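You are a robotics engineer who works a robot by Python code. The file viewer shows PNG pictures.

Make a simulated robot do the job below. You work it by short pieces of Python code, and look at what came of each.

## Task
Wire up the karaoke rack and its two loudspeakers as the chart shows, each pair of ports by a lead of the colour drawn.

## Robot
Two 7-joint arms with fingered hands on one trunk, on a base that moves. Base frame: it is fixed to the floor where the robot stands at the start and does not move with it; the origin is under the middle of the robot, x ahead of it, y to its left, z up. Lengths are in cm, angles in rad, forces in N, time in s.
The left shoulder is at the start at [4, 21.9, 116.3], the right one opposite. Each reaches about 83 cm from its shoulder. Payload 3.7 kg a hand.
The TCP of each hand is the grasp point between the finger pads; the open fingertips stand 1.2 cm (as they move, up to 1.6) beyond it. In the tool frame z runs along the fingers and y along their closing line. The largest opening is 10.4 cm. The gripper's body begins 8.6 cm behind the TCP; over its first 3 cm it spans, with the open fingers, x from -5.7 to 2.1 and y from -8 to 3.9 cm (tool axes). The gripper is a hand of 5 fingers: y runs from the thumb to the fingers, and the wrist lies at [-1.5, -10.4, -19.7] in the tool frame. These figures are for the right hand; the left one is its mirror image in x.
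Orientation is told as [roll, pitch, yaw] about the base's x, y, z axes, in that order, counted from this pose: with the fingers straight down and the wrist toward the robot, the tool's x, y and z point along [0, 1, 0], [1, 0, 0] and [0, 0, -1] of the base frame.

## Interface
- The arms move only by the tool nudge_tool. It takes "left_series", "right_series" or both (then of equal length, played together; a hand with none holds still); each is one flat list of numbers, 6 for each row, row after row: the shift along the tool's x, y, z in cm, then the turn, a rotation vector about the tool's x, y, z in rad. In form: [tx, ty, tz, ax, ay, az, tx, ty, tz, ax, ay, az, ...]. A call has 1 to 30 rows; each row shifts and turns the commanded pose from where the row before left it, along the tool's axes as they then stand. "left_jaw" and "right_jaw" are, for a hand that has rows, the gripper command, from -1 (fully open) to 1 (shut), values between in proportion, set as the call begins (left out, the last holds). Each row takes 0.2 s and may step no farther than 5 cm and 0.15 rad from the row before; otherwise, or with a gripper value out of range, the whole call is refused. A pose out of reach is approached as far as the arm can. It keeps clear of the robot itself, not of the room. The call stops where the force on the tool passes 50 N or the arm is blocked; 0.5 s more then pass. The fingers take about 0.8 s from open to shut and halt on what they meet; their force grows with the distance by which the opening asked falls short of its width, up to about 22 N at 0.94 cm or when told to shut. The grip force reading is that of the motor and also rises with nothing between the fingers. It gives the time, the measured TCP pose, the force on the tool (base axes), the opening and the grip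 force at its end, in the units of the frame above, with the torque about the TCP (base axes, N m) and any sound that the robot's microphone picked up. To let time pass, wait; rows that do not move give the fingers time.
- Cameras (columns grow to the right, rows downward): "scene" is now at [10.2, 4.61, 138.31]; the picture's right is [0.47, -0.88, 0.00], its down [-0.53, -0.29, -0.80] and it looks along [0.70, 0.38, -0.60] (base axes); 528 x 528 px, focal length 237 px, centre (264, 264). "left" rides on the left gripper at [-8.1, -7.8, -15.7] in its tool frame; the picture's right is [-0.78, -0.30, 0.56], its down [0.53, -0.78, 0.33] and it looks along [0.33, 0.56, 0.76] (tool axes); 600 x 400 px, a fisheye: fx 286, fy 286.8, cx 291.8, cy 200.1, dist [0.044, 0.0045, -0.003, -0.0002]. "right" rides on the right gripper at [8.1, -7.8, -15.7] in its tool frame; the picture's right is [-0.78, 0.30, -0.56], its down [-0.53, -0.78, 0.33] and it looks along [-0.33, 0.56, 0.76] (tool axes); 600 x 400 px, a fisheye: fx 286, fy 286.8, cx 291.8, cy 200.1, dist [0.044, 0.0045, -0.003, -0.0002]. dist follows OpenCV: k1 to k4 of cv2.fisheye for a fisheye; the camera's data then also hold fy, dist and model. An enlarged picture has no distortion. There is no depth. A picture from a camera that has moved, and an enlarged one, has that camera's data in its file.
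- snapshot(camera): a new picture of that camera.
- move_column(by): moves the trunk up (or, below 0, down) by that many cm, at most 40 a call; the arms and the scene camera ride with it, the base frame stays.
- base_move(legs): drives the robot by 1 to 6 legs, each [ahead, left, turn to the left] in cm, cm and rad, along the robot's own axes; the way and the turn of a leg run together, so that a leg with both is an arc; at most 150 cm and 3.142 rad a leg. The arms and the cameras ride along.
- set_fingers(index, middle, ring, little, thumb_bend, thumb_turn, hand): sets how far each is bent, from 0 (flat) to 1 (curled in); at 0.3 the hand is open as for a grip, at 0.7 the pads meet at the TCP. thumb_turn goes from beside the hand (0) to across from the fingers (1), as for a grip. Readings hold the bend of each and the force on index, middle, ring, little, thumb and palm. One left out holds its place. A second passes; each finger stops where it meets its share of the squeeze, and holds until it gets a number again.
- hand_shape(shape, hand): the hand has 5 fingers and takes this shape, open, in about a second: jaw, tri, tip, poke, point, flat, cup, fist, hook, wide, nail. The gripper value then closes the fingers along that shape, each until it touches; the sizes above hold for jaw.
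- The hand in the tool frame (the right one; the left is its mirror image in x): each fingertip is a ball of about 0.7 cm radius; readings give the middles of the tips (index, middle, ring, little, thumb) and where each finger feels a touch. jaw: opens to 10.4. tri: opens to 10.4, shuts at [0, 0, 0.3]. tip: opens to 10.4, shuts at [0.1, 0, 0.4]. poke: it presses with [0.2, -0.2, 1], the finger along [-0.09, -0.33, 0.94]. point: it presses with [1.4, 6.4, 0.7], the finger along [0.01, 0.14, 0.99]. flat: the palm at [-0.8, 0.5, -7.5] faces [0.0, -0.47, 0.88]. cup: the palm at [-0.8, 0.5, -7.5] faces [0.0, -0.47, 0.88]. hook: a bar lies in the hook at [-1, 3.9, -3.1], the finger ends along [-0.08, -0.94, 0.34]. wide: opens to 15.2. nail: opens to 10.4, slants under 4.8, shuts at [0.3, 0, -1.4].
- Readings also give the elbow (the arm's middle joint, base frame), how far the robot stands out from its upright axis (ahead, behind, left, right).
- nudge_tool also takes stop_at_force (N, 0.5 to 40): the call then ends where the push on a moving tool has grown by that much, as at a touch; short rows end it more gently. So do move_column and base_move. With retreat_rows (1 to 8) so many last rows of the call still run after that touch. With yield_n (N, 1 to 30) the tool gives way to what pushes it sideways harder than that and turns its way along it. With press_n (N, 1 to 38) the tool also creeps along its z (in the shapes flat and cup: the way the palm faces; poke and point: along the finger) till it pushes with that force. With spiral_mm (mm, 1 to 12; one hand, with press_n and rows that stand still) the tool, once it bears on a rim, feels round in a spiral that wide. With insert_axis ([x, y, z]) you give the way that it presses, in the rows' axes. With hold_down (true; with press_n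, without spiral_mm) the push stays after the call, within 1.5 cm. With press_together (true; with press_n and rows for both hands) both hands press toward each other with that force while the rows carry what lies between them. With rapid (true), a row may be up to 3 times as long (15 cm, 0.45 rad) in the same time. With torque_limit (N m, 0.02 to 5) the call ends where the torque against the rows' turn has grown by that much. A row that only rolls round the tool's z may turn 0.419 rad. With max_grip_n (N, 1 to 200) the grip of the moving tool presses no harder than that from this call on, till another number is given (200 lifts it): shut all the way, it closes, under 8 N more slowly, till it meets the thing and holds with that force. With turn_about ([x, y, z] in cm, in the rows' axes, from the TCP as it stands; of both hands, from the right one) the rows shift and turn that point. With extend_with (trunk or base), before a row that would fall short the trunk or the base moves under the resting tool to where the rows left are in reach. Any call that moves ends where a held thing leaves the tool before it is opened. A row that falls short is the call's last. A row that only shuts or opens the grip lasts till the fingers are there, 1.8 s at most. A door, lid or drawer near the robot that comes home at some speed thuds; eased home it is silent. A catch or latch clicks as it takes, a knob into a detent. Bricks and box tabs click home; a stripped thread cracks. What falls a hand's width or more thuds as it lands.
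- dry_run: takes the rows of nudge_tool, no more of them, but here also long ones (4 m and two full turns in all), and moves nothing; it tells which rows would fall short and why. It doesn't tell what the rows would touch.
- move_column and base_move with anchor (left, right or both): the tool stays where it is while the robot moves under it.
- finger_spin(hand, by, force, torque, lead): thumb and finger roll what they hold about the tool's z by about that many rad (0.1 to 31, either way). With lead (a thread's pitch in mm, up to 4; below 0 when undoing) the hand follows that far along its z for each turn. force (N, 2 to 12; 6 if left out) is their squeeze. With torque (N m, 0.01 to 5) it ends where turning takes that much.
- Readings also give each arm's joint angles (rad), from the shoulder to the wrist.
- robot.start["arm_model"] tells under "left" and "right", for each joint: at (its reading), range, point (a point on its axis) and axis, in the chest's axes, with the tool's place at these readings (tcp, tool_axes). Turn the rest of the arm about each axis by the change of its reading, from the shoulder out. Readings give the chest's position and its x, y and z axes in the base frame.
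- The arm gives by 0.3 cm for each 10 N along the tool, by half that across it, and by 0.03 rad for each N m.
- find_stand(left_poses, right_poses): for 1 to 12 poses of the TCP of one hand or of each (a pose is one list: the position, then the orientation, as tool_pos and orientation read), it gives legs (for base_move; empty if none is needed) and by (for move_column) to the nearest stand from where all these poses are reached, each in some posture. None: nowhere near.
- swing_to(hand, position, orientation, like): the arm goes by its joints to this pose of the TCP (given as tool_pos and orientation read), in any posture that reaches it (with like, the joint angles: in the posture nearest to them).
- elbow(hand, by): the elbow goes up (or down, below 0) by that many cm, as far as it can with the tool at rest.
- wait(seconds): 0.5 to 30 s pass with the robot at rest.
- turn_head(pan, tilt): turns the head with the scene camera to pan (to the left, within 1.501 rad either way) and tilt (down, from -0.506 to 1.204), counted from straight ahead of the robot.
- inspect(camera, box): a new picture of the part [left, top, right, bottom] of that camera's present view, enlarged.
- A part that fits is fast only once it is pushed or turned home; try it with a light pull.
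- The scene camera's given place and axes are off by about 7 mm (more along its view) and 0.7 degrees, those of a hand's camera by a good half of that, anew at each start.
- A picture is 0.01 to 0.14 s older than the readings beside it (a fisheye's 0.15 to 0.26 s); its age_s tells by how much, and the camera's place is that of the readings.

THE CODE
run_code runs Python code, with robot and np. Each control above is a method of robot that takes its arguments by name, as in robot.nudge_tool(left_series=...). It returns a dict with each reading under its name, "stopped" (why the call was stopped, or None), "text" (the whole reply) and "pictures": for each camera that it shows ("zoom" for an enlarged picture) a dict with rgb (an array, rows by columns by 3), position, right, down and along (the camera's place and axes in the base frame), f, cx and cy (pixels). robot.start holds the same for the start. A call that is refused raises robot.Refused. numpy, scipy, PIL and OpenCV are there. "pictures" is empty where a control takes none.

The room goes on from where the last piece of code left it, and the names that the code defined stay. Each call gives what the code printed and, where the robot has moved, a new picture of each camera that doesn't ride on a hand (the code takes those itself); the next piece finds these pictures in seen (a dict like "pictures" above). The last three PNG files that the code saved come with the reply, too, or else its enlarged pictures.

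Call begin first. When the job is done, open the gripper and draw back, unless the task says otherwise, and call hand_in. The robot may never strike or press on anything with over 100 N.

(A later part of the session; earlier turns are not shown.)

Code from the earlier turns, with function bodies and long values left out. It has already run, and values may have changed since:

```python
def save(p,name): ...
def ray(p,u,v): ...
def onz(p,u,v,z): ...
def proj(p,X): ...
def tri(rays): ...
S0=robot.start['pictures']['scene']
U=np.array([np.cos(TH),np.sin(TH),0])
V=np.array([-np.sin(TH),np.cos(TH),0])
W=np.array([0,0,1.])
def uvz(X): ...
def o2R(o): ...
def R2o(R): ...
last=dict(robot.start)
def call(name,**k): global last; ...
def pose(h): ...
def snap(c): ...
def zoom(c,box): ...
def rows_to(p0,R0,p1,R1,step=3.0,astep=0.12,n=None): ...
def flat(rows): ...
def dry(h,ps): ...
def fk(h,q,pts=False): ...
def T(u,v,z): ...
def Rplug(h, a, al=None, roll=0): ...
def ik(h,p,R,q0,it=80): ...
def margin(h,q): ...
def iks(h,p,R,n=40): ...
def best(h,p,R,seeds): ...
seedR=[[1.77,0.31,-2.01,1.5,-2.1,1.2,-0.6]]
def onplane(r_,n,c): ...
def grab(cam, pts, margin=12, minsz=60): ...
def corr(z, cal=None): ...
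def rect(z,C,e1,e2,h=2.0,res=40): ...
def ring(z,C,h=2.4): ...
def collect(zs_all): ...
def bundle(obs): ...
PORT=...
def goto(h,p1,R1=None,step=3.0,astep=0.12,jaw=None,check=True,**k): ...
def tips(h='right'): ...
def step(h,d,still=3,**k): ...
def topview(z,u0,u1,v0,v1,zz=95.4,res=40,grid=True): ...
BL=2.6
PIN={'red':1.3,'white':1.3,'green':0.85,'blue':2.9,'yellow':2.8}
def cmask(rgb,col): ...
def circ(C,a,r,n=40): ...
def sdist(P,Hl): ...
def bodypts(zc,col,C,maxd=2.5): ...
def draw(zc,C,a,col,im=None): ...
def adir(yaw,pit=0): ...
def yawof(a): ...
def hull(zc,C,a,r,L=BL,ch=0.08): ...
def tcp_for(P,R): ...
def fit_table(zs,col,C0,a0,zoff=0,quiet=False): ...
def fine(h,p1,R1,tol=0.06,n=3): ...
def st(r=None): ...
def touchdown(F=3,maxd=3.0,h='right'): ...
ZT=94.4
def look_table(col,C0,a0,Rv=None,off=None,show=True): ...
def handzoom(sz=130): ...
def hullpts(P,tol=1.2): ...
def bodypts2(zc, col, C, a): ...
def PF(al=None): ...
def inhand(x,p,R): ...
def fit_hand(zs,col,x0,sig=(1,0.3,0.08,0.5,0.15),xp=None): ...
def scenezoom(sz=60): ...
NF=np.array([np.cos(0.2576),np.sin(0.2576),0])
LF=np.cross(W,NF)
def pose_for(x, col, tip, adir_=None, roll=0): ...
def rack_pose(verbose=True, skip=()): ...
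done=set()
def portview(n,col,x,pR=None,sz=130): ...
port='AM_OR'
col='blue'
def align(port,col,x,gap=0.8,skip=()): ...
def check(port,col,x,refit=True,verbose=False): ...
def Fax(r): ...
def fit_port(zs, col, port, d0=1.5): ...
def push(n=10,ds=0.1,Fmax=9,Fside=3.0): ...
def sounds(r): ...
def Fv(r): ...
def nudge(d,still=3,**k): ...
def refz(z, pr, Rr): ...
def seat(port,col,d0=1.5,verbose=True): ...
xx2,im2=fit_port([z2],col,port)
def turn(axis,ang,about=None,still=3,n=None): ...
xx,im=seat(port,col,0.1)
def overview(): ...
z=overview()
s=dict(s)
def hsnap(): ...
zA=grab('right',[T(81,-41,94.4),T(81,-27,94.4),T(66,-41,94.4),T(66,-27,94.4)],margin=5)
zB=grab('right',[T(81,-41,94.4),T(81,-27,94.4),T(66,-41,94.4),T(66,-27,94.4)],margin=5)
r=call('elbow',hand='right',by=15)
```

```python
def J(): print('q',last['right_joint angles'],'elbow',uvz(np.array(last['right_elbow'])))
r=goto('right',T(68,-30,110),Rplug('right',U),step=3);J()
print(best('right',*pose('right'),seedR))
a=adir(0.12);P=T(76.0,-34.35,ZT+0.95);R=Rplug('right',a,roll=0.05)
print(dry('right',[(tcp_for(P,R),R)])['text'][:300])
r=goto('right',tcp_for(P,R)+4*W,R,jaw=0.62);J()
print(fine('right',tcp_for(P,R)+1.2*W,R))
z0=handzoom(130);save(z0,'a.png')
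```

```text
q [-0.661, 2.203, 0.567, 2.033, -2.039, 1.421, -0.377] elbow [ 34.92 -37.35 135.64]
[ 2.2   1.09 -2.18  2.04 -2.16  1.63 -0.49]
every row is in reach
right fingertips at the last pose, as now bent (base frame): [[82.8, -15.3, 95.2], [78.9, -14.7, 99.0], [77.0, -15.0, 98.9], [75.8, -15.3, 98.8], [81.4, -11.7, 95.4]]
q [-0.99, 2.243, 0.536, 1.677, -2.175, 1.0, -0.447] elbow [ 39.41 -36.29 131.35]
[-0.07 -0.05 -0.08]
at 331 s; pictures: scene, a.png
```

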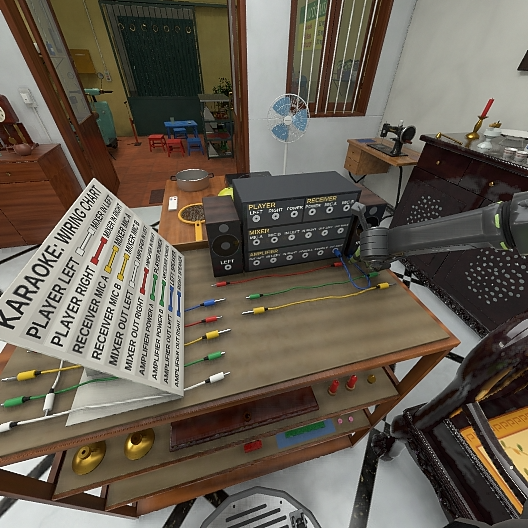

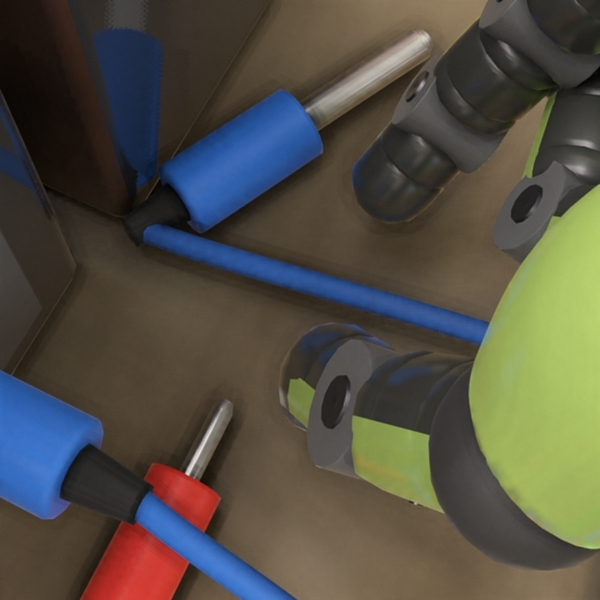

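```python
R=Rplug('right',a,np.radians(28),roll=0.05)
r=goto('right',tcp_for(P,R)+0.4*W,R,step=0.3)
dn=list(pose('right')[1].T@(-W))
r=call('nudge_tool',right_series=[0]*30,press_n=3,insert_axis=dn);st(r);print(tips()[[0,4]],r['right_finger forces'])
r=call('nudge_tool',right_series=[0]*36,press_n=3,insert_axis=dn,right_jaw=1,max_grip_n=5);st(r);print(r.get('right_touch'))
z1=handzoom(130)
r=nudge([-1.5,0,1.0]);z2=handzoom(160)
save(np.hstack([z1['rgb'],z2['rgb']]),'a.png')
```

```text
tcp [ 75.92 -34.57  95.66] F [-0.28 -0.26  1.13] w 2.24 ff 2.8 0.1 tips [0.0, 1.7, 0.35] [-0.03, -1.69, 0.3] []
[[ 76.29 -36.22  95.27]
 [ 75.84 -32.87  95.46]] [2.8, 0.0, 0.0, 0.0, 0.1, 0.0]
tcp [ 75.9  -34.38  95.73] F [-0.79 -0.64  2.82] w 0.0 ff 0.1 2.3 tips [0.24, 0.59, 0.47] [0.13, -0.85, 0.44] []
[None, None, None, None, [-0.51, -1.03, 1.27]]
tcp [ 74.42 -34.35  96.36] F [-0.46  0.05 -0.08] w 0.0 ff 0.0 0.0 [0.15, 0.83, 0.53] [0.02, -0.71, 0.41] []
at 337 s; pictures: scene, a.png
```

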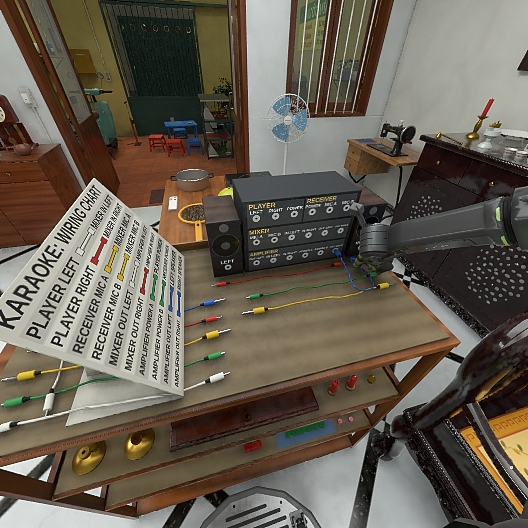

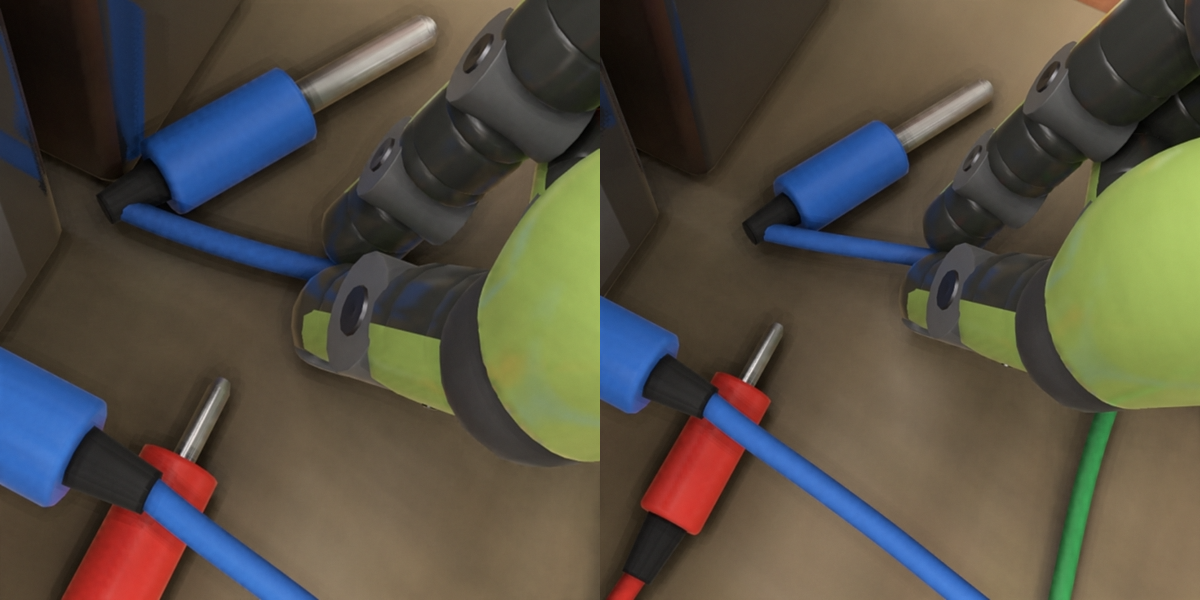

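```python
r=nudge([-1.5,0,2.0]);z1=handzoom(200)
r=nudge([-2,0.5,2.5]);z2=handzoom(200)
save(np.hstack([z1['rgb'],z2['rgb']]),'a.png');J()
```

```text
tcp [ 73.14 -34.35  98.47] F [0.1  0.19 0.26] w 0.0 ff 0.0 0.1 [0.15, 0.83, 0.53] [0.02, -0.71, 0.41] []
tcp [ 71.05 -33.86 100.94] F [ 0.02 -0.11 -0.12] w 0.0 ff 0.0 0.0 [0.15, 0.83, 0.53] [0.02, -0.71, 0.41] []
q [-0.822, 2.206, 0.424, 1.841, -2.112, 1.079, -0.49] elbow [ 37.34 -37.39 133.38]
at 341 s; pictures: scene, a.png
```

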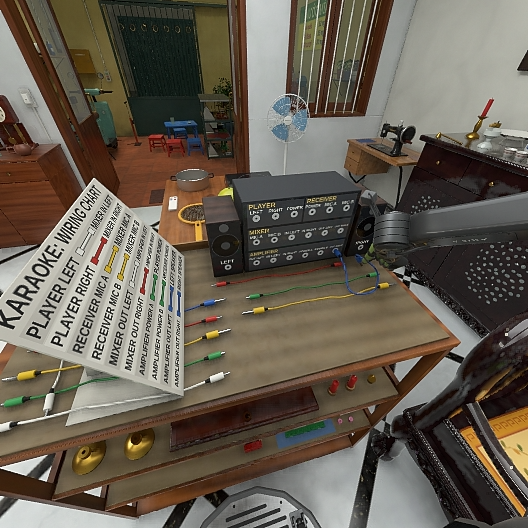

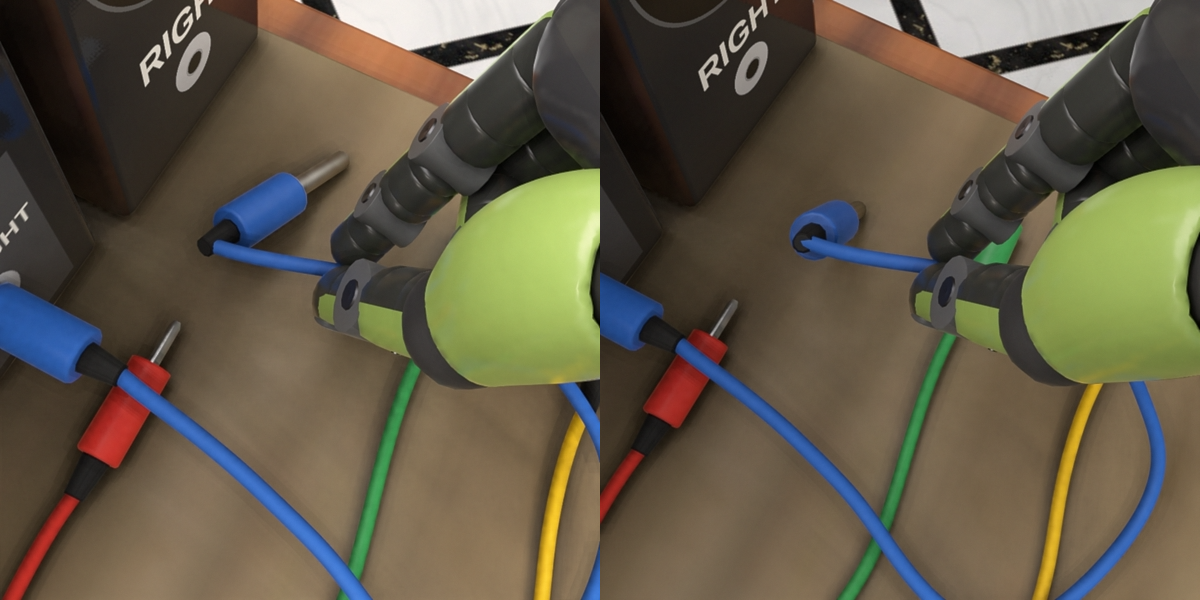

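```python
r=nudge([-1,0,2.5])
r=goto('right',T(64,-26,103.5),Rplug('right',U+V,np.radians(28)),step=1.0)
r=goto('right',T(60.5,-20,103.0),Rplug('right',V,np.radians(28)),step=1.0);call('wait',seconds=1);J()
z1=handzoom(200)
r=goto('right',T(60.3,-21,101),step=0.5)
r=goto('right',T(60,-24,97.5),step=0.5)
r=goto('right',T(60,-26,96.3),step=0.5);st(r)
z2=handzoom(220)
save(np.hstack([z1['rgb'],z2['rgb']]),'a.png');J()
```

```text
tcp [ 69.88 -34.04 103.5 ] F [-0.03  0.1   0.08] w 0.0 ff 0.0 0.0 [0.15, 0.83, 0.53] [0.02, -0.71, 0.41] []
q [-0.211, 1.852, -0.024, 2.103, -1.419, 0.442, -2.463] elbow [ 25.27 -42.92 129.73]
tcp [ 59.91 -26.08  96.28] F [-0.05  0.22  0.  ] w 0.0 ff 0.0 0.1 tips [0.15, 0.83, 0.53] [0.14, -0.73, 0.39] []
q [-0.042, 1.696, -0.34, 1.936, -1.225, 0.419, -2.904] elbow [ 23.75 -43.61 124.64]
at 355 s; pictures: scene, a.png
```

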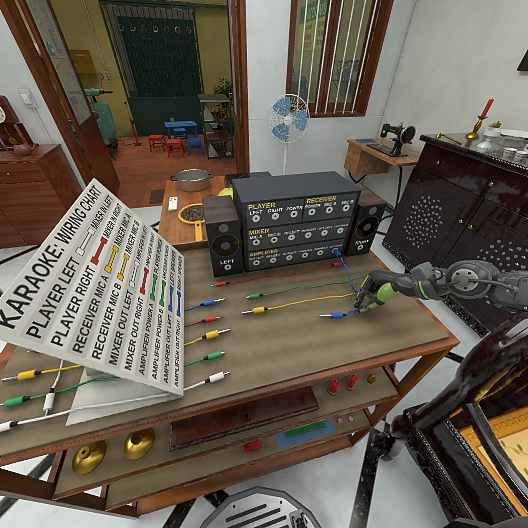

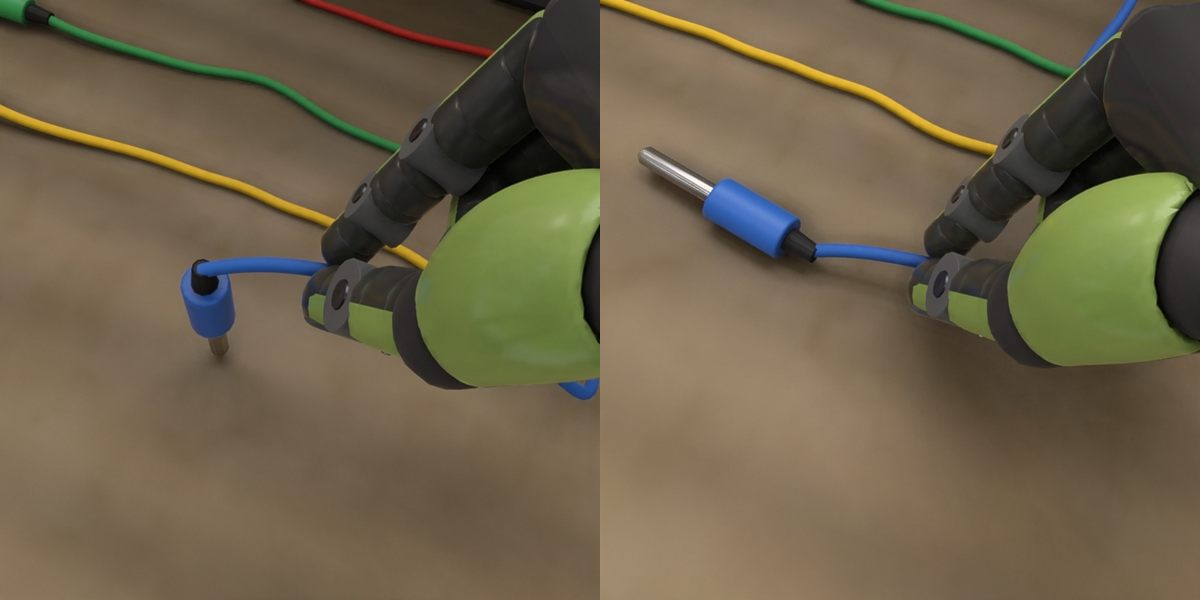

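```python
r=call('nudge_tool',right_series=[0]*24,right_jaw=0.5)
r=nudge([0,0,3],still=0)
r=goto('right',T(62,-16,112),Rplug('right',V+0.7*U))
def reposture(force=False):
    q=np.array(last['right_joint angles']);p,R=pose('right')
    if not force and q[0]>0.9 and q[2]<-1.0 and q[4]<-1 and q[5]>0 and margin('right',q)>0.2: return
    qb=best('right',p,R,seedR);print('reposture',q,'->',qb)
    r=call('swing_to',hand='right',position=list(p),orientation=list(R2o(R)),like=list(qb));J()
reposture()
def shut(F,press=None,n=6):
    k={}
    if press: k=dict(press_n=press,insert_axis=list(pose('right')[1].T@(-W)))
    return call('nudge_tool',right_series=[0]*6*n,right_jaw=1,max_grip_n=F,**k)
def hover(col,C,a,al=None):
    R=Rplug('right',a,al,roll=0.05)
    p=C-2.5*a-4.5*R[:,1]+5.5*W
    r=goto('right',p+3*W,R,jaw=0.5);r=goto('right',p,R);call('wait',seconds=0.5)
    z=grab('right',[C],minsz=120);C,a,im=fit_table([z],col,C,a);return C,a,im
def lower(col,C,a,al=None,back=0.2,jaw=0.5,zoff=0):
    R=Rplug('right',a,al,roll=0.05);P=C-back*a;P[2]=ZT+0.95+zoff
    r=goto('right',tcp_for(P,R)+3.5*W,R,jaw=jaw);fine('right',tcp_for(P,R)+2.5*W,R,tol=0.15,n=1)
    r=goto('right',tcp_for(P,R)+0.7*W,R,step=0.5,stop_at_force=4);call('wait',seconds=0.5)
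    z=grab('right',[C],minsz=110);C,a,im=fit_table([z],col,C,a,zoff=zoff)
    R=Rplug('right',a,al,roll=0.05);P=C-back*a-0.1*R[:,1];P[2]=ZT+0.95+zoff
    p,R0=pose('right');rows=rows_to(p,R0,tcp_for(P,R)+0.4*W,R,1,0.1)+[[0]*6]*2;call('nudge_tool',right_series=flat(rows))
    return C,a,im
def grip(col,lift=1.5):
    r=call('nudge_tool',right_series=[0]*30,press_n=3.5,insert_axis=list(pose('right')[1].T@(-W)));print('down',tips()[[0,4],2],r['right_finger forces'])
    r=shut(6,4);st(r)
    r=goto('right',pose('right')[0]+lift*W,step=0.4)
    r=shut(9,n=2);r=call('wait',seconds=0.5);st(r);print(r.get('right_touch'))
    return fit_hand([handzoom(110)],col,np.array([0.15,0.15,-0.2,0.03,0.02]))
col='blue'
C,a,im1=hover(col,T(60,-19.5,95),V);J()
C,a,im2=lower(col,C,a);save(np.hstack([im1,im2]),'a.png');J()
```

```text
tcp [ 59.88 -26.07  99.37] F [ 0.5  -0.44  1.  ] w 2.71 ff 0.0 0.0 [0.05, 2.05, 0.4] [0.0, -2.19, 0.31] []
reposture [-0.23  2.09  0.28  2.36 -2.06  0.81 -0.99] -> [ 1.74  1.37 -1.48  2.36 -2.08  1.27 -1.27]
q [1.588, 1.372, -1.333, 2.368, -2.098, 1.285, -1.279] elbow [ 29.99 -42.95 122.57]
Traceback (most recent call last):
  File "code52", line 35, in <module>
    C,a,im1=hover(col,T(60,-19.5,95),V);J()
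            ~~~~~^^^^^^^^^^^^^^^^^^^^^^
  File "code52", line 19, in hover
    z=grab('right',[C],minsz=120);C,a,im=fit_table([z],col,C,a);return C,a,im
                                         ~~~~~~~~~^^^^^^^^^^^^^
  File "code23", line 4, in fit_table
    if D[0][0] is None: raise RuntimeError('plug not found')
                        ^^^^^^^^^^^^^^^^^^^^^^^^^^^^^^^^^^^^
RuntimeError: plug not found
at 367 s; pictures: scene, 758_zoom.png
```

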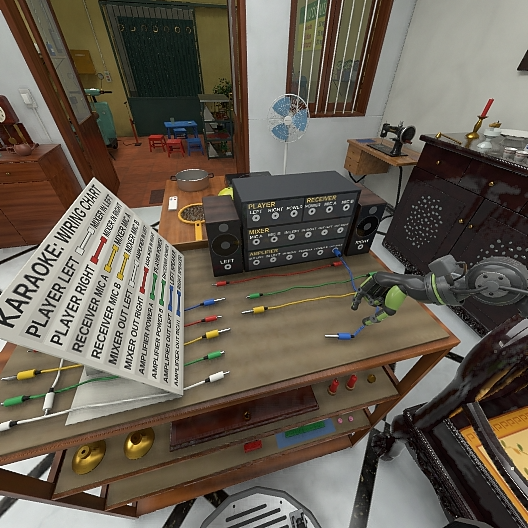

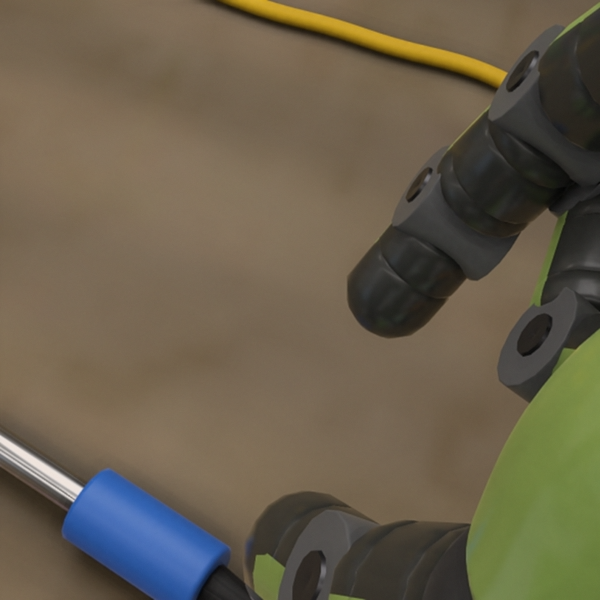

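```python
def ssnap():
    s=dict(snap('scene'));s['cam']='scene';return s
def spix(u,v,z=95.0): return onz(corr(ssnap()),u,v,z)
C=spix(344,335);print(uvz(C))
C,a,im1=hover(col,C,V+0.2*U);J()
C,a,im2=lower(col,C,a);save(np.hstack([im1,im2]),'a.png');J()
```

```text
[ 54.47 -18.76  95.  ]
blue C [ 54.12 -18.31  95.08] yaw 1.313 medres 0.014
q [1.318, 1.948, -1.555, 2.442, -1.744, 0.569, -2.194] elbow [ 12.12 -42.19 123.46]
blue C [ 54.11 -18.31  95.08] yaw 1.315 medres 0.011
q [1.283, 1.712, -1.679, 2.363, -2.244, 0.532, -1.71] elbow [ 19.08 -43.88 121.57]
at 375 s; pictures: scene, a.png
```

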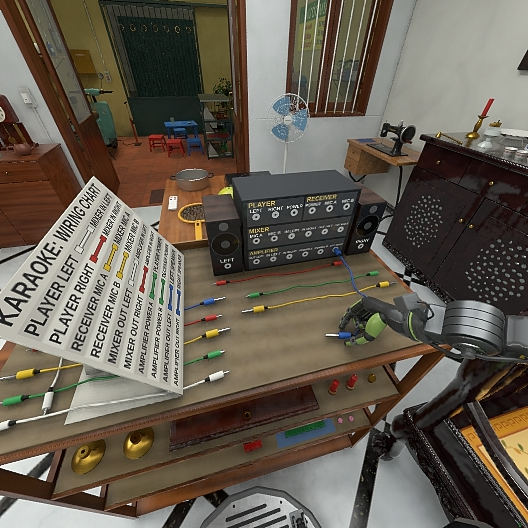

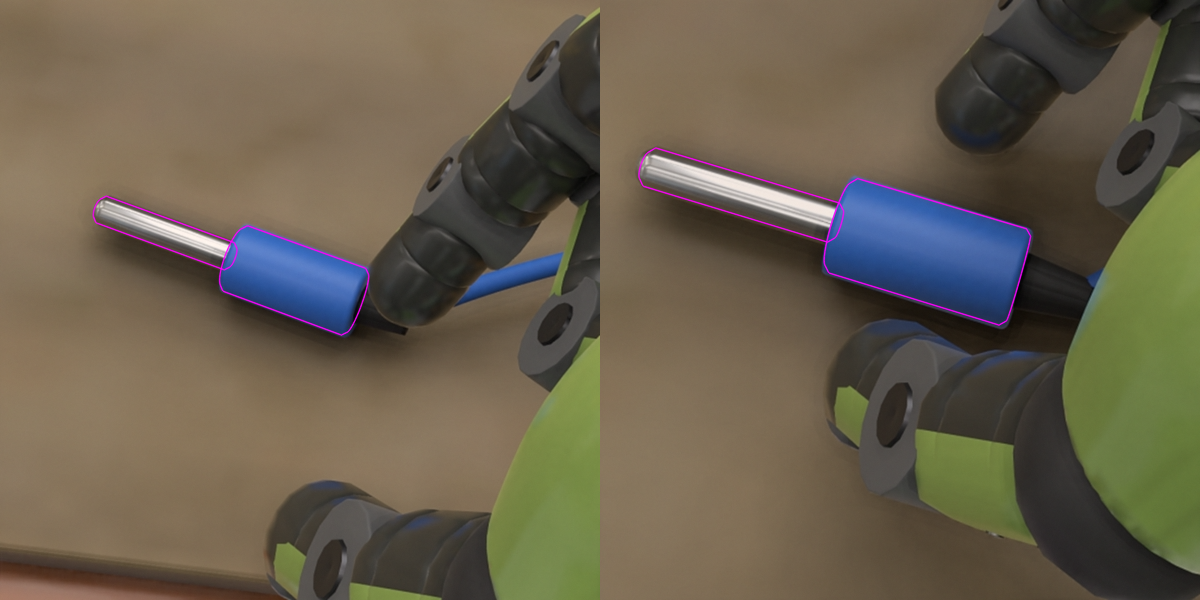

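```python
x,im1=grip(col)
def measure(col,x,P,roll=0.45):
    s=snap('scene');d=P-s['position'];a_=np.cross(W,d);a_/=np.linalg.norm(a_)
    R=Rplug('right',a_,roll=roll);r=goto('right',P,R,step=1.5,astep=0.08);call('wait',seconds=0.5);st()
    return fit_hand([handzoom(110),scenezoom(50)],col,x,xp=[x[0],x[1],-0.2,x[3],0.02])
r=goto('right',pose('right')[0]+4*W,step=0.8)
x,im2=measure(col,x,T(63,-20,103));save(np.hstack([im1,im2]),'a.png');J()
z=grab('right',[T(81,-43,94.4),T(81,-30,94.4),T(78,-43,94.4)],margin=8);save(topview(z,77,83,-44,-28,94.4,50),'b.png')
```

```text
down [95.25 95.47] [3.5, 0.0, 0.1, 0.0, 0.1, 0.0]
tcp [ 54.15 -18.91  95.59] F [ 0.87 -0.85  3.54] w 0.99 ff 7.4 6.5 tips [0.08, 1.13, 0.4] [-0.04, -1.26, 0.29] []
tcp [ 53.89 -18.71  96.89] F [ 0.09 -0.11  0.05] w 0.84 ff 3.7 3.9 tips [0.16, 1.21, 0.41] [0.12, -1.2, 0.26] []
[[0.0, 0.72, 0.43], None, None, None, [0.01, -0.78, 0.5]]
in hand [0.227, 0.057, -0.2, 0.051, 0.04, -0.0, 0.0]
tcp [ 63.   -20.25 103.18] F [ 0.28 -0.2  -0.25] w 0.91 ff 3.8 4.0 tips [0.16, 1.21, 0.41] [0.03, -1.16, 0.26] []
in hand [0.191, 0.257, -0.239, 0.053, -0.02, 0.0, -0.0, -0.102, -0.055]
q [1.408, 1.412, -1.363, 2.033, -1.705, 1.114, -1.524] elbow [ 28.54 -43.44 120.39]
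at 386 s; pictures: scene, a.png, b.png
```

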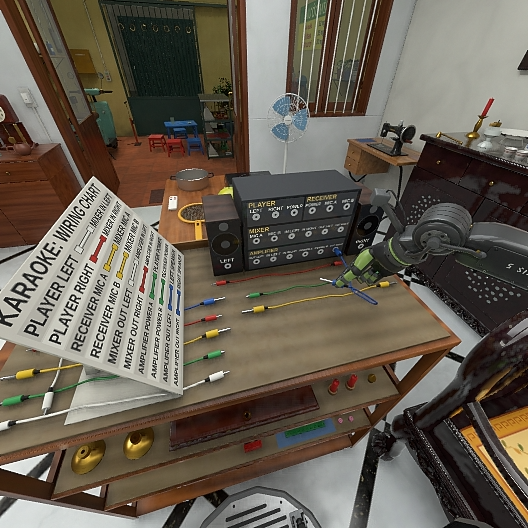

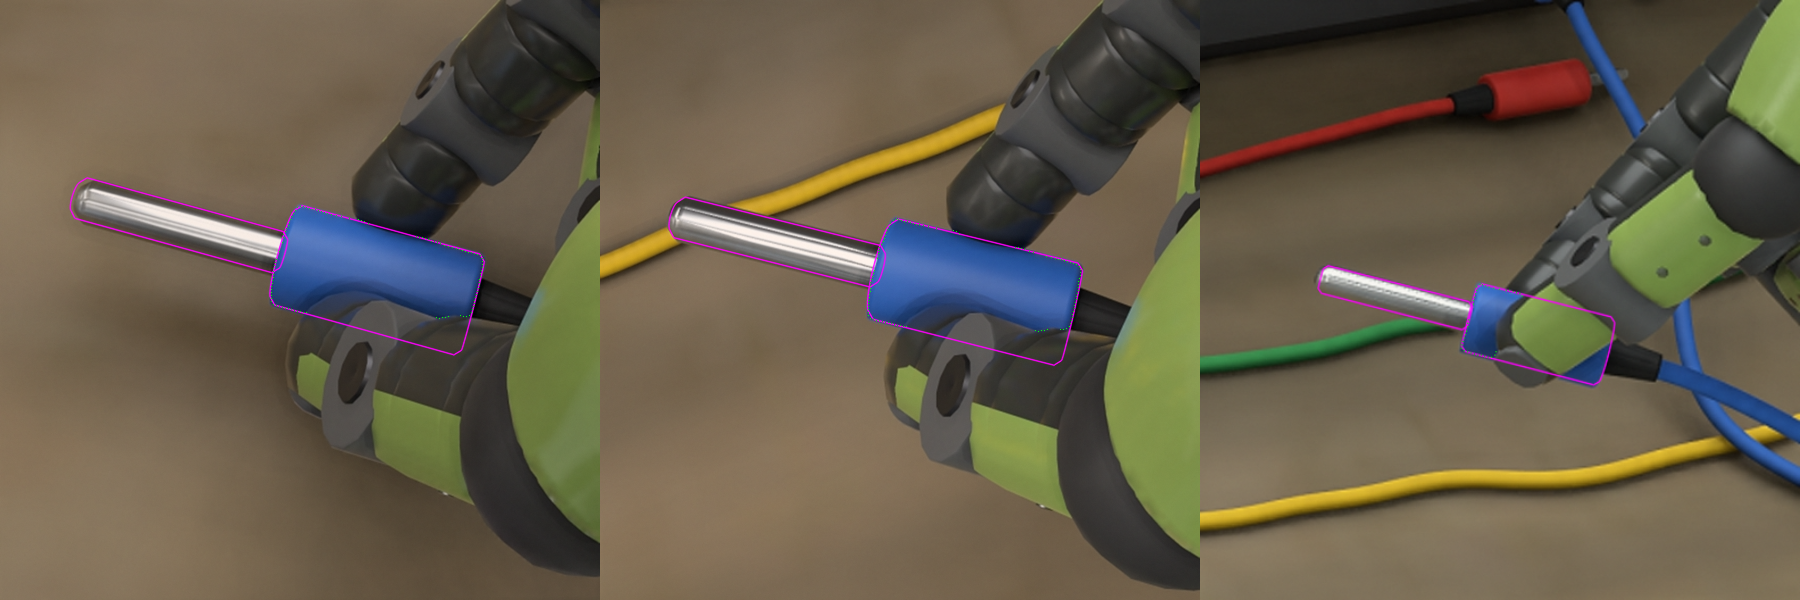

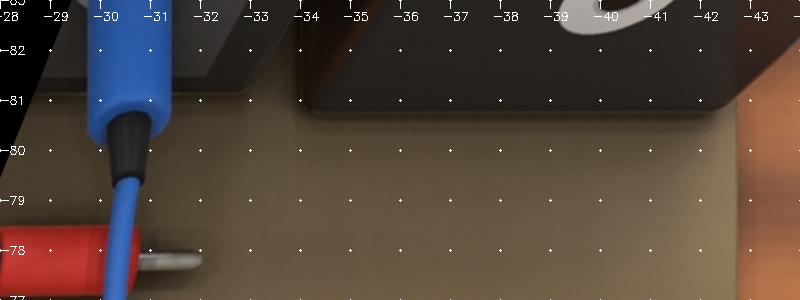

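```python
def approach(port,col,x,up=2.5):
    p,R=pose_for(x,col,PORT[port]-NF*4.5+up*W);r=goto('right',p,R,step=1.5,astep=0.08)
    p,R=pose_for(x,col,PORT[port]-NF*1.3);r=goto('right',p,R,step=0.7);call('wait',seconds=0.5)
    x,im=fit_hand([handzoom(110)],col,x,sig=(1,0.3,0.03,0.5,0.02))
    align(port,col,x,0.5)
    for i in range(4):
        x,e=check(port,col,x)
        if np.hypot(e[1],e[2])<0.07: break
        nudge([0,-e[1]*0.8,-e[2]*0.8],still=2)
    J();return x,e,portview(port,col,x)
def stage1(port,col,x,e,Fm=2.5,ds=0.15):
    u0=pose('right')[0]@NF-e[0]
    for i in range(25):
        p,R=pose('right')
        r=call('nudge_tool',right_series=flat([list(R.T@NF*ds)+[0,0,0]]+[[0]*6]*3));F=Fv(r);d=pose('right')[0]@NF-u0
        print('  depth',round(d,2),'F',F,r['right_gripper_width'],r['right_finger forces'][0],sounds(r))
        if r['stopped'] or F[0]<-Fm or d>PIN[col]-0.05 or sounds(r): break
    return d
port='SP_R'
r=goto('right',T(66,-30,104),Rplug('right',U+0.4*V),step=1.5,astep=0.08)
x,e,im=approach(port,col,x);save(im,'a.png')
d=stage1(port,col,x,e)
xx,im2=seat(port,col,PIN[col]-d);save(np.hstack([im,im2]),'a.png')
```

```text
in hand [0.322, 0.089, -0.245, 0.074, -0.005, 0.0, -0.0]
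rings ['MX_OR', 'SP_R'] shift [-0.09  0.11  0.11] rot [-0.0012, -0.0005, 0.0003] res 0.005
in hand [0.233, 0.096, -0.253, 0.076, 0.0, 0.0, -0.0]
tip-port [-0.42 -0.01  0.04] dir [1.   0.01 0.  ]
q [1.365, 1.086, -1.499, 1.593, -2.513, 1.464, -0.695] elbow [ 37.89 -39.24 117.71]
  depth -0.33 F [0.04 0.09 0.15] 0.65 3.2 []
  depth -0.15 F [-0.21  0.15 -0.13] 0.65 3.2 []
  depth -0.09 F [0.06 0.22 0.34] 0.65 3.2 []
  depth 0.16 F [-0.48 -0.15  0.1 ] 0.65 3.2 []
  depth 0.25 F [ 0.07  0.08 -0.32] 0.78 3.5 []
  depth 0.45 F [-0.05  0.06 -0.19] 0.78 3.7 []
  depth 0.67 F [-0.12 -0.08 -0.22] 0.78 3.6 []
  depth 0.74 F [ 0.03 -0.1   0.  ] 0.78 3.7 []
  depth 0.78 F [-0.13 -0.13 -0.09] 0.78 3.7 []
  depth 1.0 F [-0.75  0.02  0.07] 0.86 3.5 []
  depth 1.08 F [-2.42  0.17 -0.41] 0.85 7.0 []
  depth 1.1 F [-3.78  1.09  0.06] 0.74 7.4 []
rings ['MX_OR'] shift [ 0.01 -0.02  0.  ] rot [0.0001, 0.0001, -0.0001] res 0.001
SP_R gap,yaw,pitch,dv,dz [1.829, 0.042, 0.014, 0.018, 0.024]
at 405 s; pictures: scene, a.png
```

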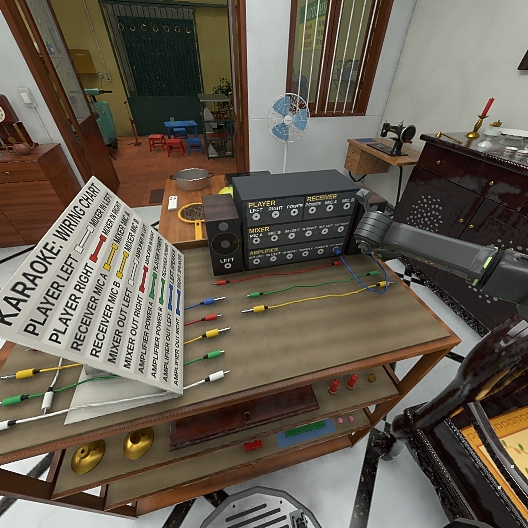

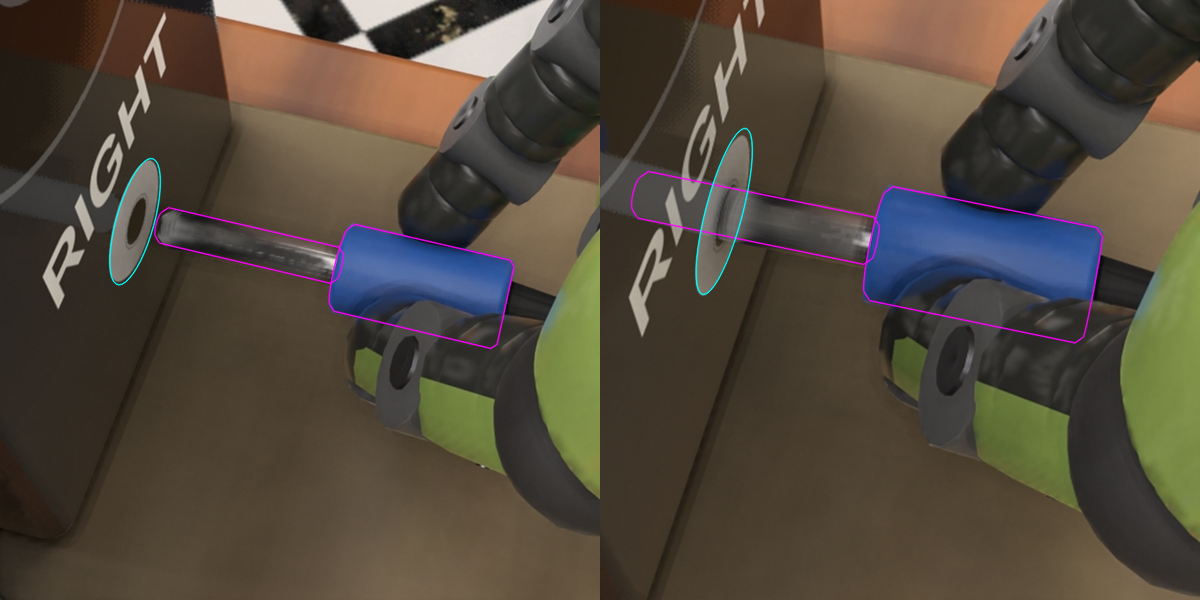

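```python
def regrip_rear(port,col,gap,dz=-0.35,F=5,openj=0.58,behind=0.8):
    F0=Fv(last)
    nudge([max(-0.3,F0[0]*0.07),0,0],still=1)
    pr,Rr=rack_pose(False);p,R=pose('right');off=p-pr
    call('nudge_tool',right_series=[0]*18,right_jaw=openj)
    R1=Rplug('right',np.cos(0.08)*NF-np.sin(0.08)*LF)
    P=PORT[port]-NF*(gap+BL+behind)+dz*W-0.1*LF
    p1=tcp_for(P,R1)+off
    p,R=pose('right');call('nudge_tool',right_series=flat(rows_to(p,R,p1,R1,0.5,0.05)+[[0]*6]*2))
    pr,Rr=rack_pose(False);e=tcp_for(P,R1)-pr
    if np.linalg.norm(e)>0.12: nudge([e@NF,e@LF,e[2]],still=2)
    z0=handzoom(130)
    r=shut(F);st(r);print(r.get('right_touch'))
    z1=handzoom(130);return np.hstack([z0['rgb'],z1['rgb']])
def stage2(port,col,gap,Fm=13,n=30):
    r=last;u0=pose('right')[0]@NF;snapd=False
    for i in range(n):
        F=Fv(r);r=nudge([0.15,np.clip(F[1]*0.06,-.1,.1),np.clip(F[2]*0.06,-.1,.1)],still=4)
        if sounds(r): snapd=True;break
        if Fv(r)[0]<-Fm or r['stopped'] or np.hypot(*Fv(r)[1:])>3.5 or pose('right')[0]@NF-u0>gap+0.7: break
    return snapd
im=regrip_rear(port,col,xx[0])
ok=stage2(port,col,xx[0])
xx,im2=seat(port,col,0.1);save(np.hstack([im,im2]),'a.png')
```

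```text
tcp [ 77.05 -38.27  98.37] F [-0.4   0.83 -0.7 ] w 0.95 ff 3.8 3.9 [0.09, 1.15, 0.45] [0.06, -1.25, 0.29] []
tcp [ 75.05 -38.22  97.82] F [-0.15 -0.07 -0.2 ] w 2.15 ff 0.0 0.0 [-0.09, 1.83, 0.35] [-0.01, -1.87, 0.34] []
tcp [ 75.   -38.38  97.9 ] F [-0.86 -0.57  0.26] w 0.0 ff 6.6 4.9 tips [0.03, 0.69, 0.48] [0.02, -1.03, 0.34] []
[[0.13, 0.2, 0.5], None, None, None, [0.09, -0.49, 0.5]]
tcp [ 75.03 -38.41  97.99] F [-3.31 -0.63 -0.1 ] w 0.0 ff 8.5 6.9 [0.03, 0.69, 0.48] [-0.18, -1.08, 0.42] []
tcp [ 75.22 -38.49  98.03] F [-4.64 -0.61 -0.1 ] w 0.0 ff 8.9 6.9 [0.03, 0.69, 0.48] [-0.18, -1.08, 0.42] []
tcp [ 75.42 -38.43  97.9 ] F [-4.06 -0.56  0.38] w 0.0 ff 8.6 6.9 [0.03, 0.69, 0.48] [-0.18, -1.08, 0.42] []
tcp [ 75.6  -38.5   97.89] F [-2.36 -0.26 -0.2 ] w 0.0 ff 8.2 7.0 [0.03, 0.69, 0.48] [-0.18, -1.08, 0.42] []
tcp [ 75.63 -38.53  97.84] F [-3.62 -0.27 -0.05] w 0.0 ff 8.3 7.0 [0.03, 0.69, 0.48] [-0.18, -1.08, 0.42] []
tcp [ 75.77 -38.6   98.1 ] F [-5.59 -0.4   0.5 ] w 0.0 ff 9.2 7.2 [0.03, 0.69, 0.48] [-0.18, -1.08, 0.42] []
tcp [ 75.8  -38.59  97.9 ] F [-6.6  -0.71  0.12] w 0.0 ff 9.3 7.0 [0.03, 0.69, 0.48] [-0.23, -1.11, 0.49] []
tcp [ 76.09 -38.53  98.22] F [-8.3   0.13  0.18] w 0.0 ff 10.0 7.2 [0.03, 0.69, 0.48] [-0.23, -1.11, 0.49] []
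tcp [ 76.13 -38.66  98.03] F [-7.41  0.1   0.53] w 0.0 ff 9.7 7.1 [0.03, 0.69, 0.48] [-0.23, -1.11, 0.49] []
tcp [ 76.28 -38.59  98.02] F [-7.77  0.06  0.58] w 0.0 ff 9.8 7.1 [0.03, 0.69, 0.48] [-0.23, -1.11, 0.49] []
tcp [ 76.38 -38.56  98.08] F [-7.47 -0.58  0.3 ] w 0.0 ff 9.9 7.0 [0.14, 0.68, 0.52] [-0.23, -1.11, 0.49] []
tcp [ 76.56 -38.58  98.09] F [-8.68  0.3  -0.11] w 0.0 ff 10.4 7.2 [0.14, 0.68, 0.52] [-0.23, -1.11, 0.49] []
tcp [ 76.59 -38.54  98.11] F [-9.35 -0.2   0.03] w 0.0 ff 10.8 7.0 [0.14, 0.68, 0.52] [-0.23, -1.11, 0.49] []
tcp [ 76.62 -38.47  98.2 ] F [-11.53   0.47  -0.63] w 0.0 ff 11.8 7.2 [0.14, 0.68, 0.52] [-0.38, -1.02, 0.44] []
tcp [ 76.9  -38.53  98.08] F [-10.15   0.21  -0.22] w 0.0 ff 10.6 6.8 [0.14, 0.68, 0.52] [-0.15, -0.98, 0.43] []
tcp [ 77.02 -38.58  98.01] F [-8.76 -0.45 -0.39] w 0.0 ff 11.1 6.7 [0.14, 0.68, 0.52] [-0.15, -0.98, 0.43] []
tcp [ 77.35 -38.58  98.01] F [-8.43 -0.45  0.36] w 0.0 ff 10.8 6.6 [0.14, 0.68, 0.52] [-0.15, -0.98, 0.43] []
tcp [ 77.22 -38.53  98.05] F [-8.86 -0.11 -0.24] w 0.0 ff 10.9 6.8 [0.14, 0.68, 0.52] [-0.15, -0.98, 0.43] []
tcp [ 77.39 -38.63  98.01] F [-9.63  0.34  0.06] w 0.0 ff 11.1 7.1 [0.14, 0.68, 0.52] [-0.15, -0.98, 0.43] ['heard: snap']
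rings ['MX_OR'] shift [-0.1   0.21 -0.02] rot [-0.0008, -0.0005, 0.0008] res 0.004
SP_R gap,yaw,pitch,dv,dz [-0.381, -0.023, -0.078, 0.071, 0.088]
at 433 s; pictures: scene, a.png
```

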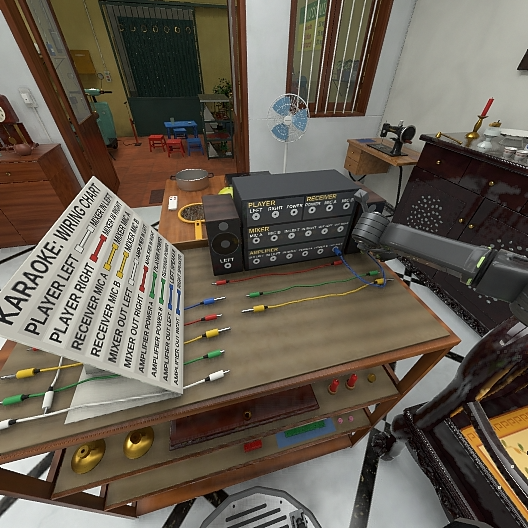

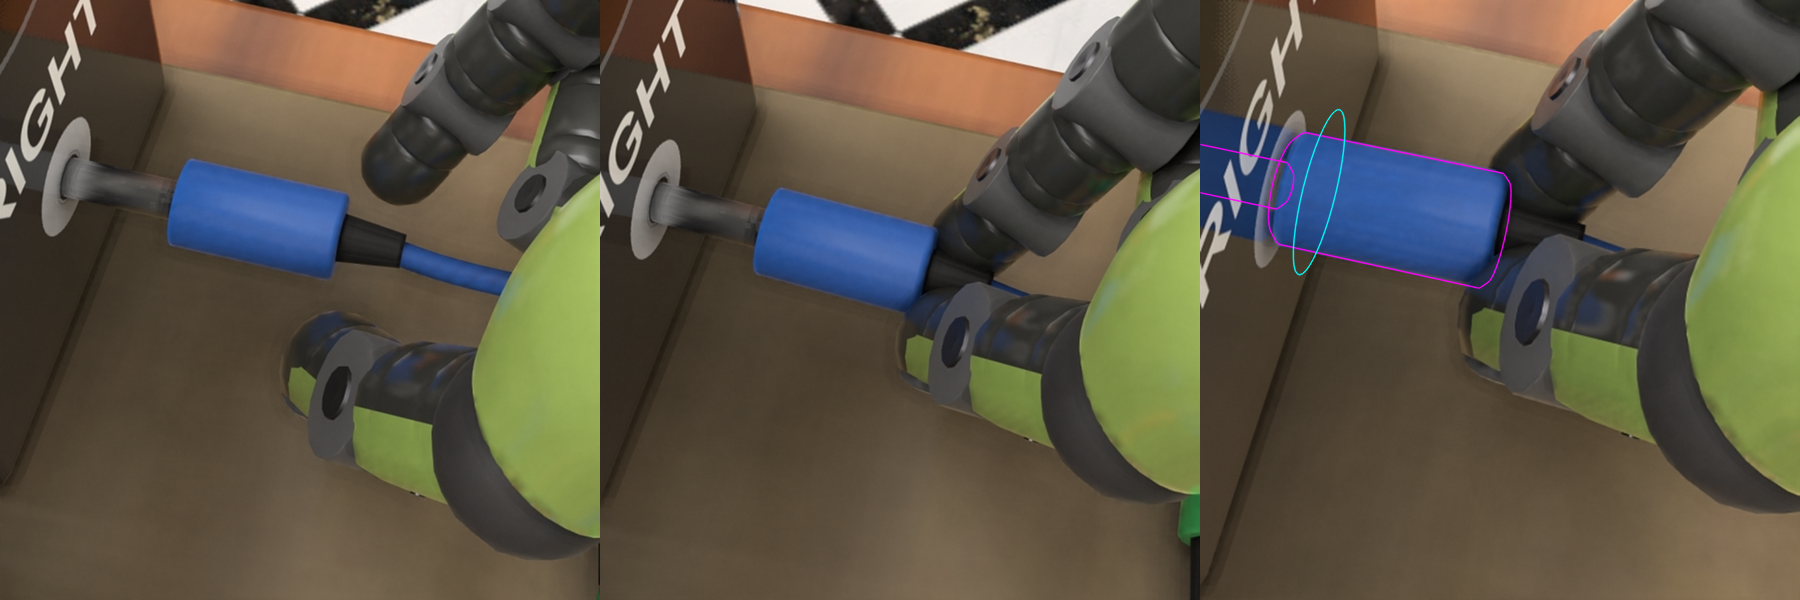

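```python
def release(port,up=3):
    F0=Fv(last);nudge([max(-0.8,F0[0]*0.07),0,0],still=2)
    call('nudge_tool',right_series=[0]*24,right_jaw=0.58)
    r=nudge([-1.0,0,up],still=0);done.add(port)
release(port)
PORT['SP_R']=PORT['SP_R']+0.38*NF
r=goto('right',T(68,-30,110),Rplug('right',U+0.3*V));J()
r=goto('right',T(62,-5,108),Rplug('right',V,np.radians(10)));J()
r=goto('right',T(60,3,103),Rplug('right',V,np.radians(15)));J();call('wait',seconds=0.5)
z=grab('right',[T(50,19,95),T(50,2,95),T(79,19,95),T(79,2,95)],margin=3)
save(topview(z,48,80,-2,22,95.0,res=30),'a.png')
call('turn_head',pan=0.35,tilt=0.8)
z=grab('scene',[T(48,56,95),T(48,15,95),T(90,56,95),T(90,15,95)],margin=3);save(z,'b.png')
```

```text
tcp [ 77.28 -38.56  98.04] F [1.05 0.12 0.44] w 0.0 ff 5.7 6.6 [0.0, 0.57, 0.61] [-0.14, -1.0, 0.36] []
tcp [ 76.21 -38.47 101.1 ] F [-0.82  0.01  0.3 ] w 2.35 ff 0.0 0.0 [0.0, 1.81, 0.44] [-0.04, -1.95, 0.27] []
q [1.538, 1.304, -1.346, 2.08, -2.311, 1.592, -0.965] elbow [ 32.06 -42.05 120.79]
q [1.623, 0.951, -1.403, 2.232, -2.0, 1.386, -1.777] elbow [ 41.58 -37.09 122.49]
q [1.501, 0.764, -1.463, 2.285, -2.208, 1.391, -1.508] elbow [ 45.92 -32.77 119.4 ]
at 446 s; pictures: scene, a.png, b.png
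```

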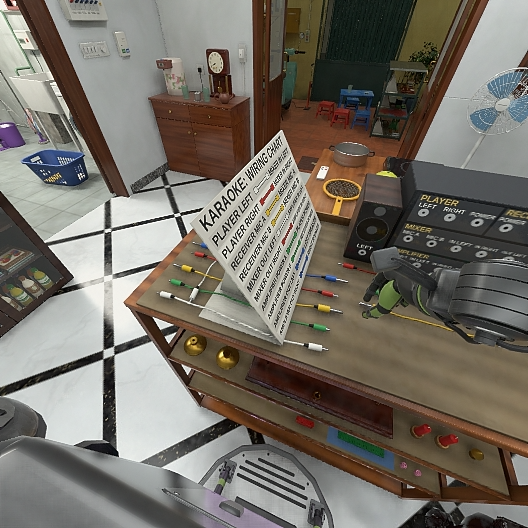

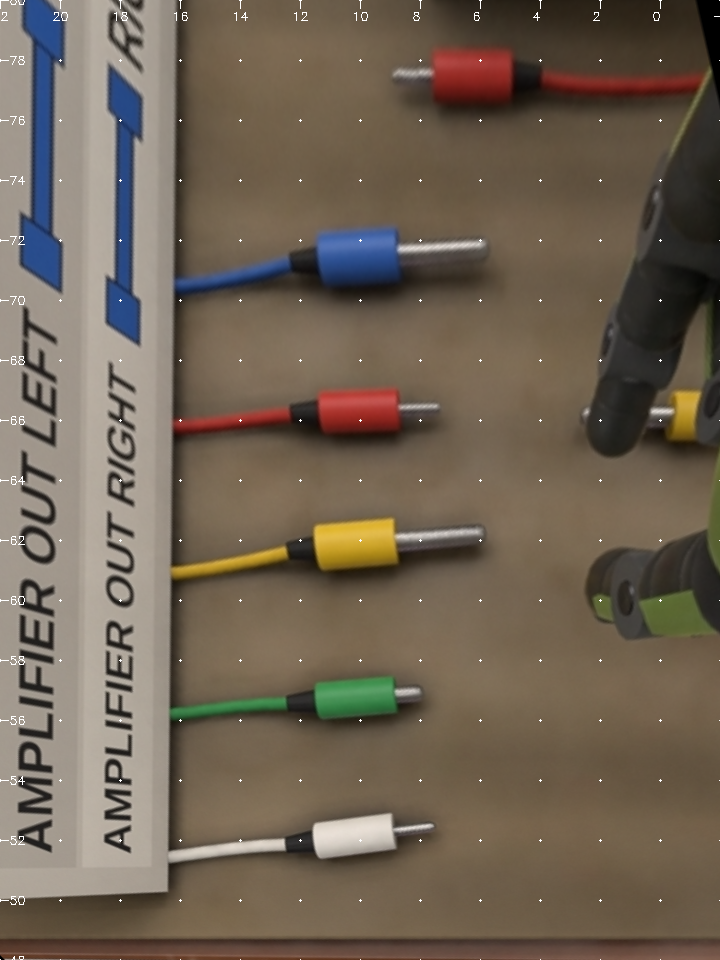

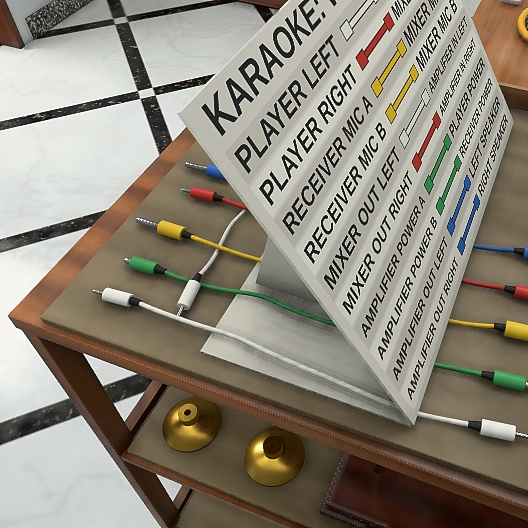

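```python
S3=corr(ssnap());S0c=dict(S0);S0c['cam']='scene';S0c=corr(S0c)
for n,q0,q1 in [('top near',(156,190),(190,219)),('top far',(232,146),(282,129)),('bot near',(239,302),(281,345)),('bot far',(274,228),(320,219))]:
    X,e=tri([ray(S0c,*q0),ray(S3,*q1)]);print(n,uvz(X),np.round(e,2))
CH0=grab('scene',[T(50,17,95),T(90,17,95),T(50,35,120)],margin=3)
def lower2(col,C,a,al=0.0,flip=False,back=0.0,jaw=0.52,zoff=0):
    sg=-1 if flip else 1
    R=Rplug('right',sg*a,al,roll=0.08);P=C-back*a;P[2]=ZT+0.9+zoff
    r=goto('right',tcp_for(P,R)+5*W,R,jaw=jaw);fine('right',tcp_for(P,R)+3*W,R,tol=0.15,n=1)
    r=goto('right',tcp_for(P,R)+0.8*W,R,step=0.5,stop_at_force=4);call('wait',seconds=0.5)
    z=grab('right',[C],minsz=110);C,a,im=fit_table([z],col,C,a,zoff=zoff)
    R=Rplug('right',sg*a,al,roll=0.08);P=C-back*a-0.1*R[:,1];P[2]=ZT+0.9+zoff
    p,R0=pose('right');rows=rows_to(p,R0,tcp_for(P,R)+0.4*W,R,1,0.1)+[[0]*6]*2;call('nudge_tool',right_series=flat(rows))
    return C,a,im
col='green'
C,a,im=fit_table([grab('right',[T(56.8,10.1,95)],minsz=100)],col,T(56.8,10.1,95),-V)
C,a,im2=lower2(col,C,a,al=np.radians(10),flip=True);J();save(np.hstack([im,im2]),'a.png')
```

```text
top near [ 51.6   32.42 120.65] [0.13 0.13]
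top far [ 93.26  31.4  120.95] [0.2 0.2]
bot near [50.37 16.63 94.85] [0.04 0.04]
bot far [113.87  18.99  82.11] [1.16 1.16]
green C [56.74 10.11 94.98] yaw -1.486 medres 0.008
green C [56.64 10.01 94.98] yaw -1.495 medres 0.008
q [1.419, 0.475, -1.614, 2.192, -2.332, 1.464, -1.391] elbow [ 50.69 -25.03 116.86]
at 451 s; pictures: scene, a.png
```

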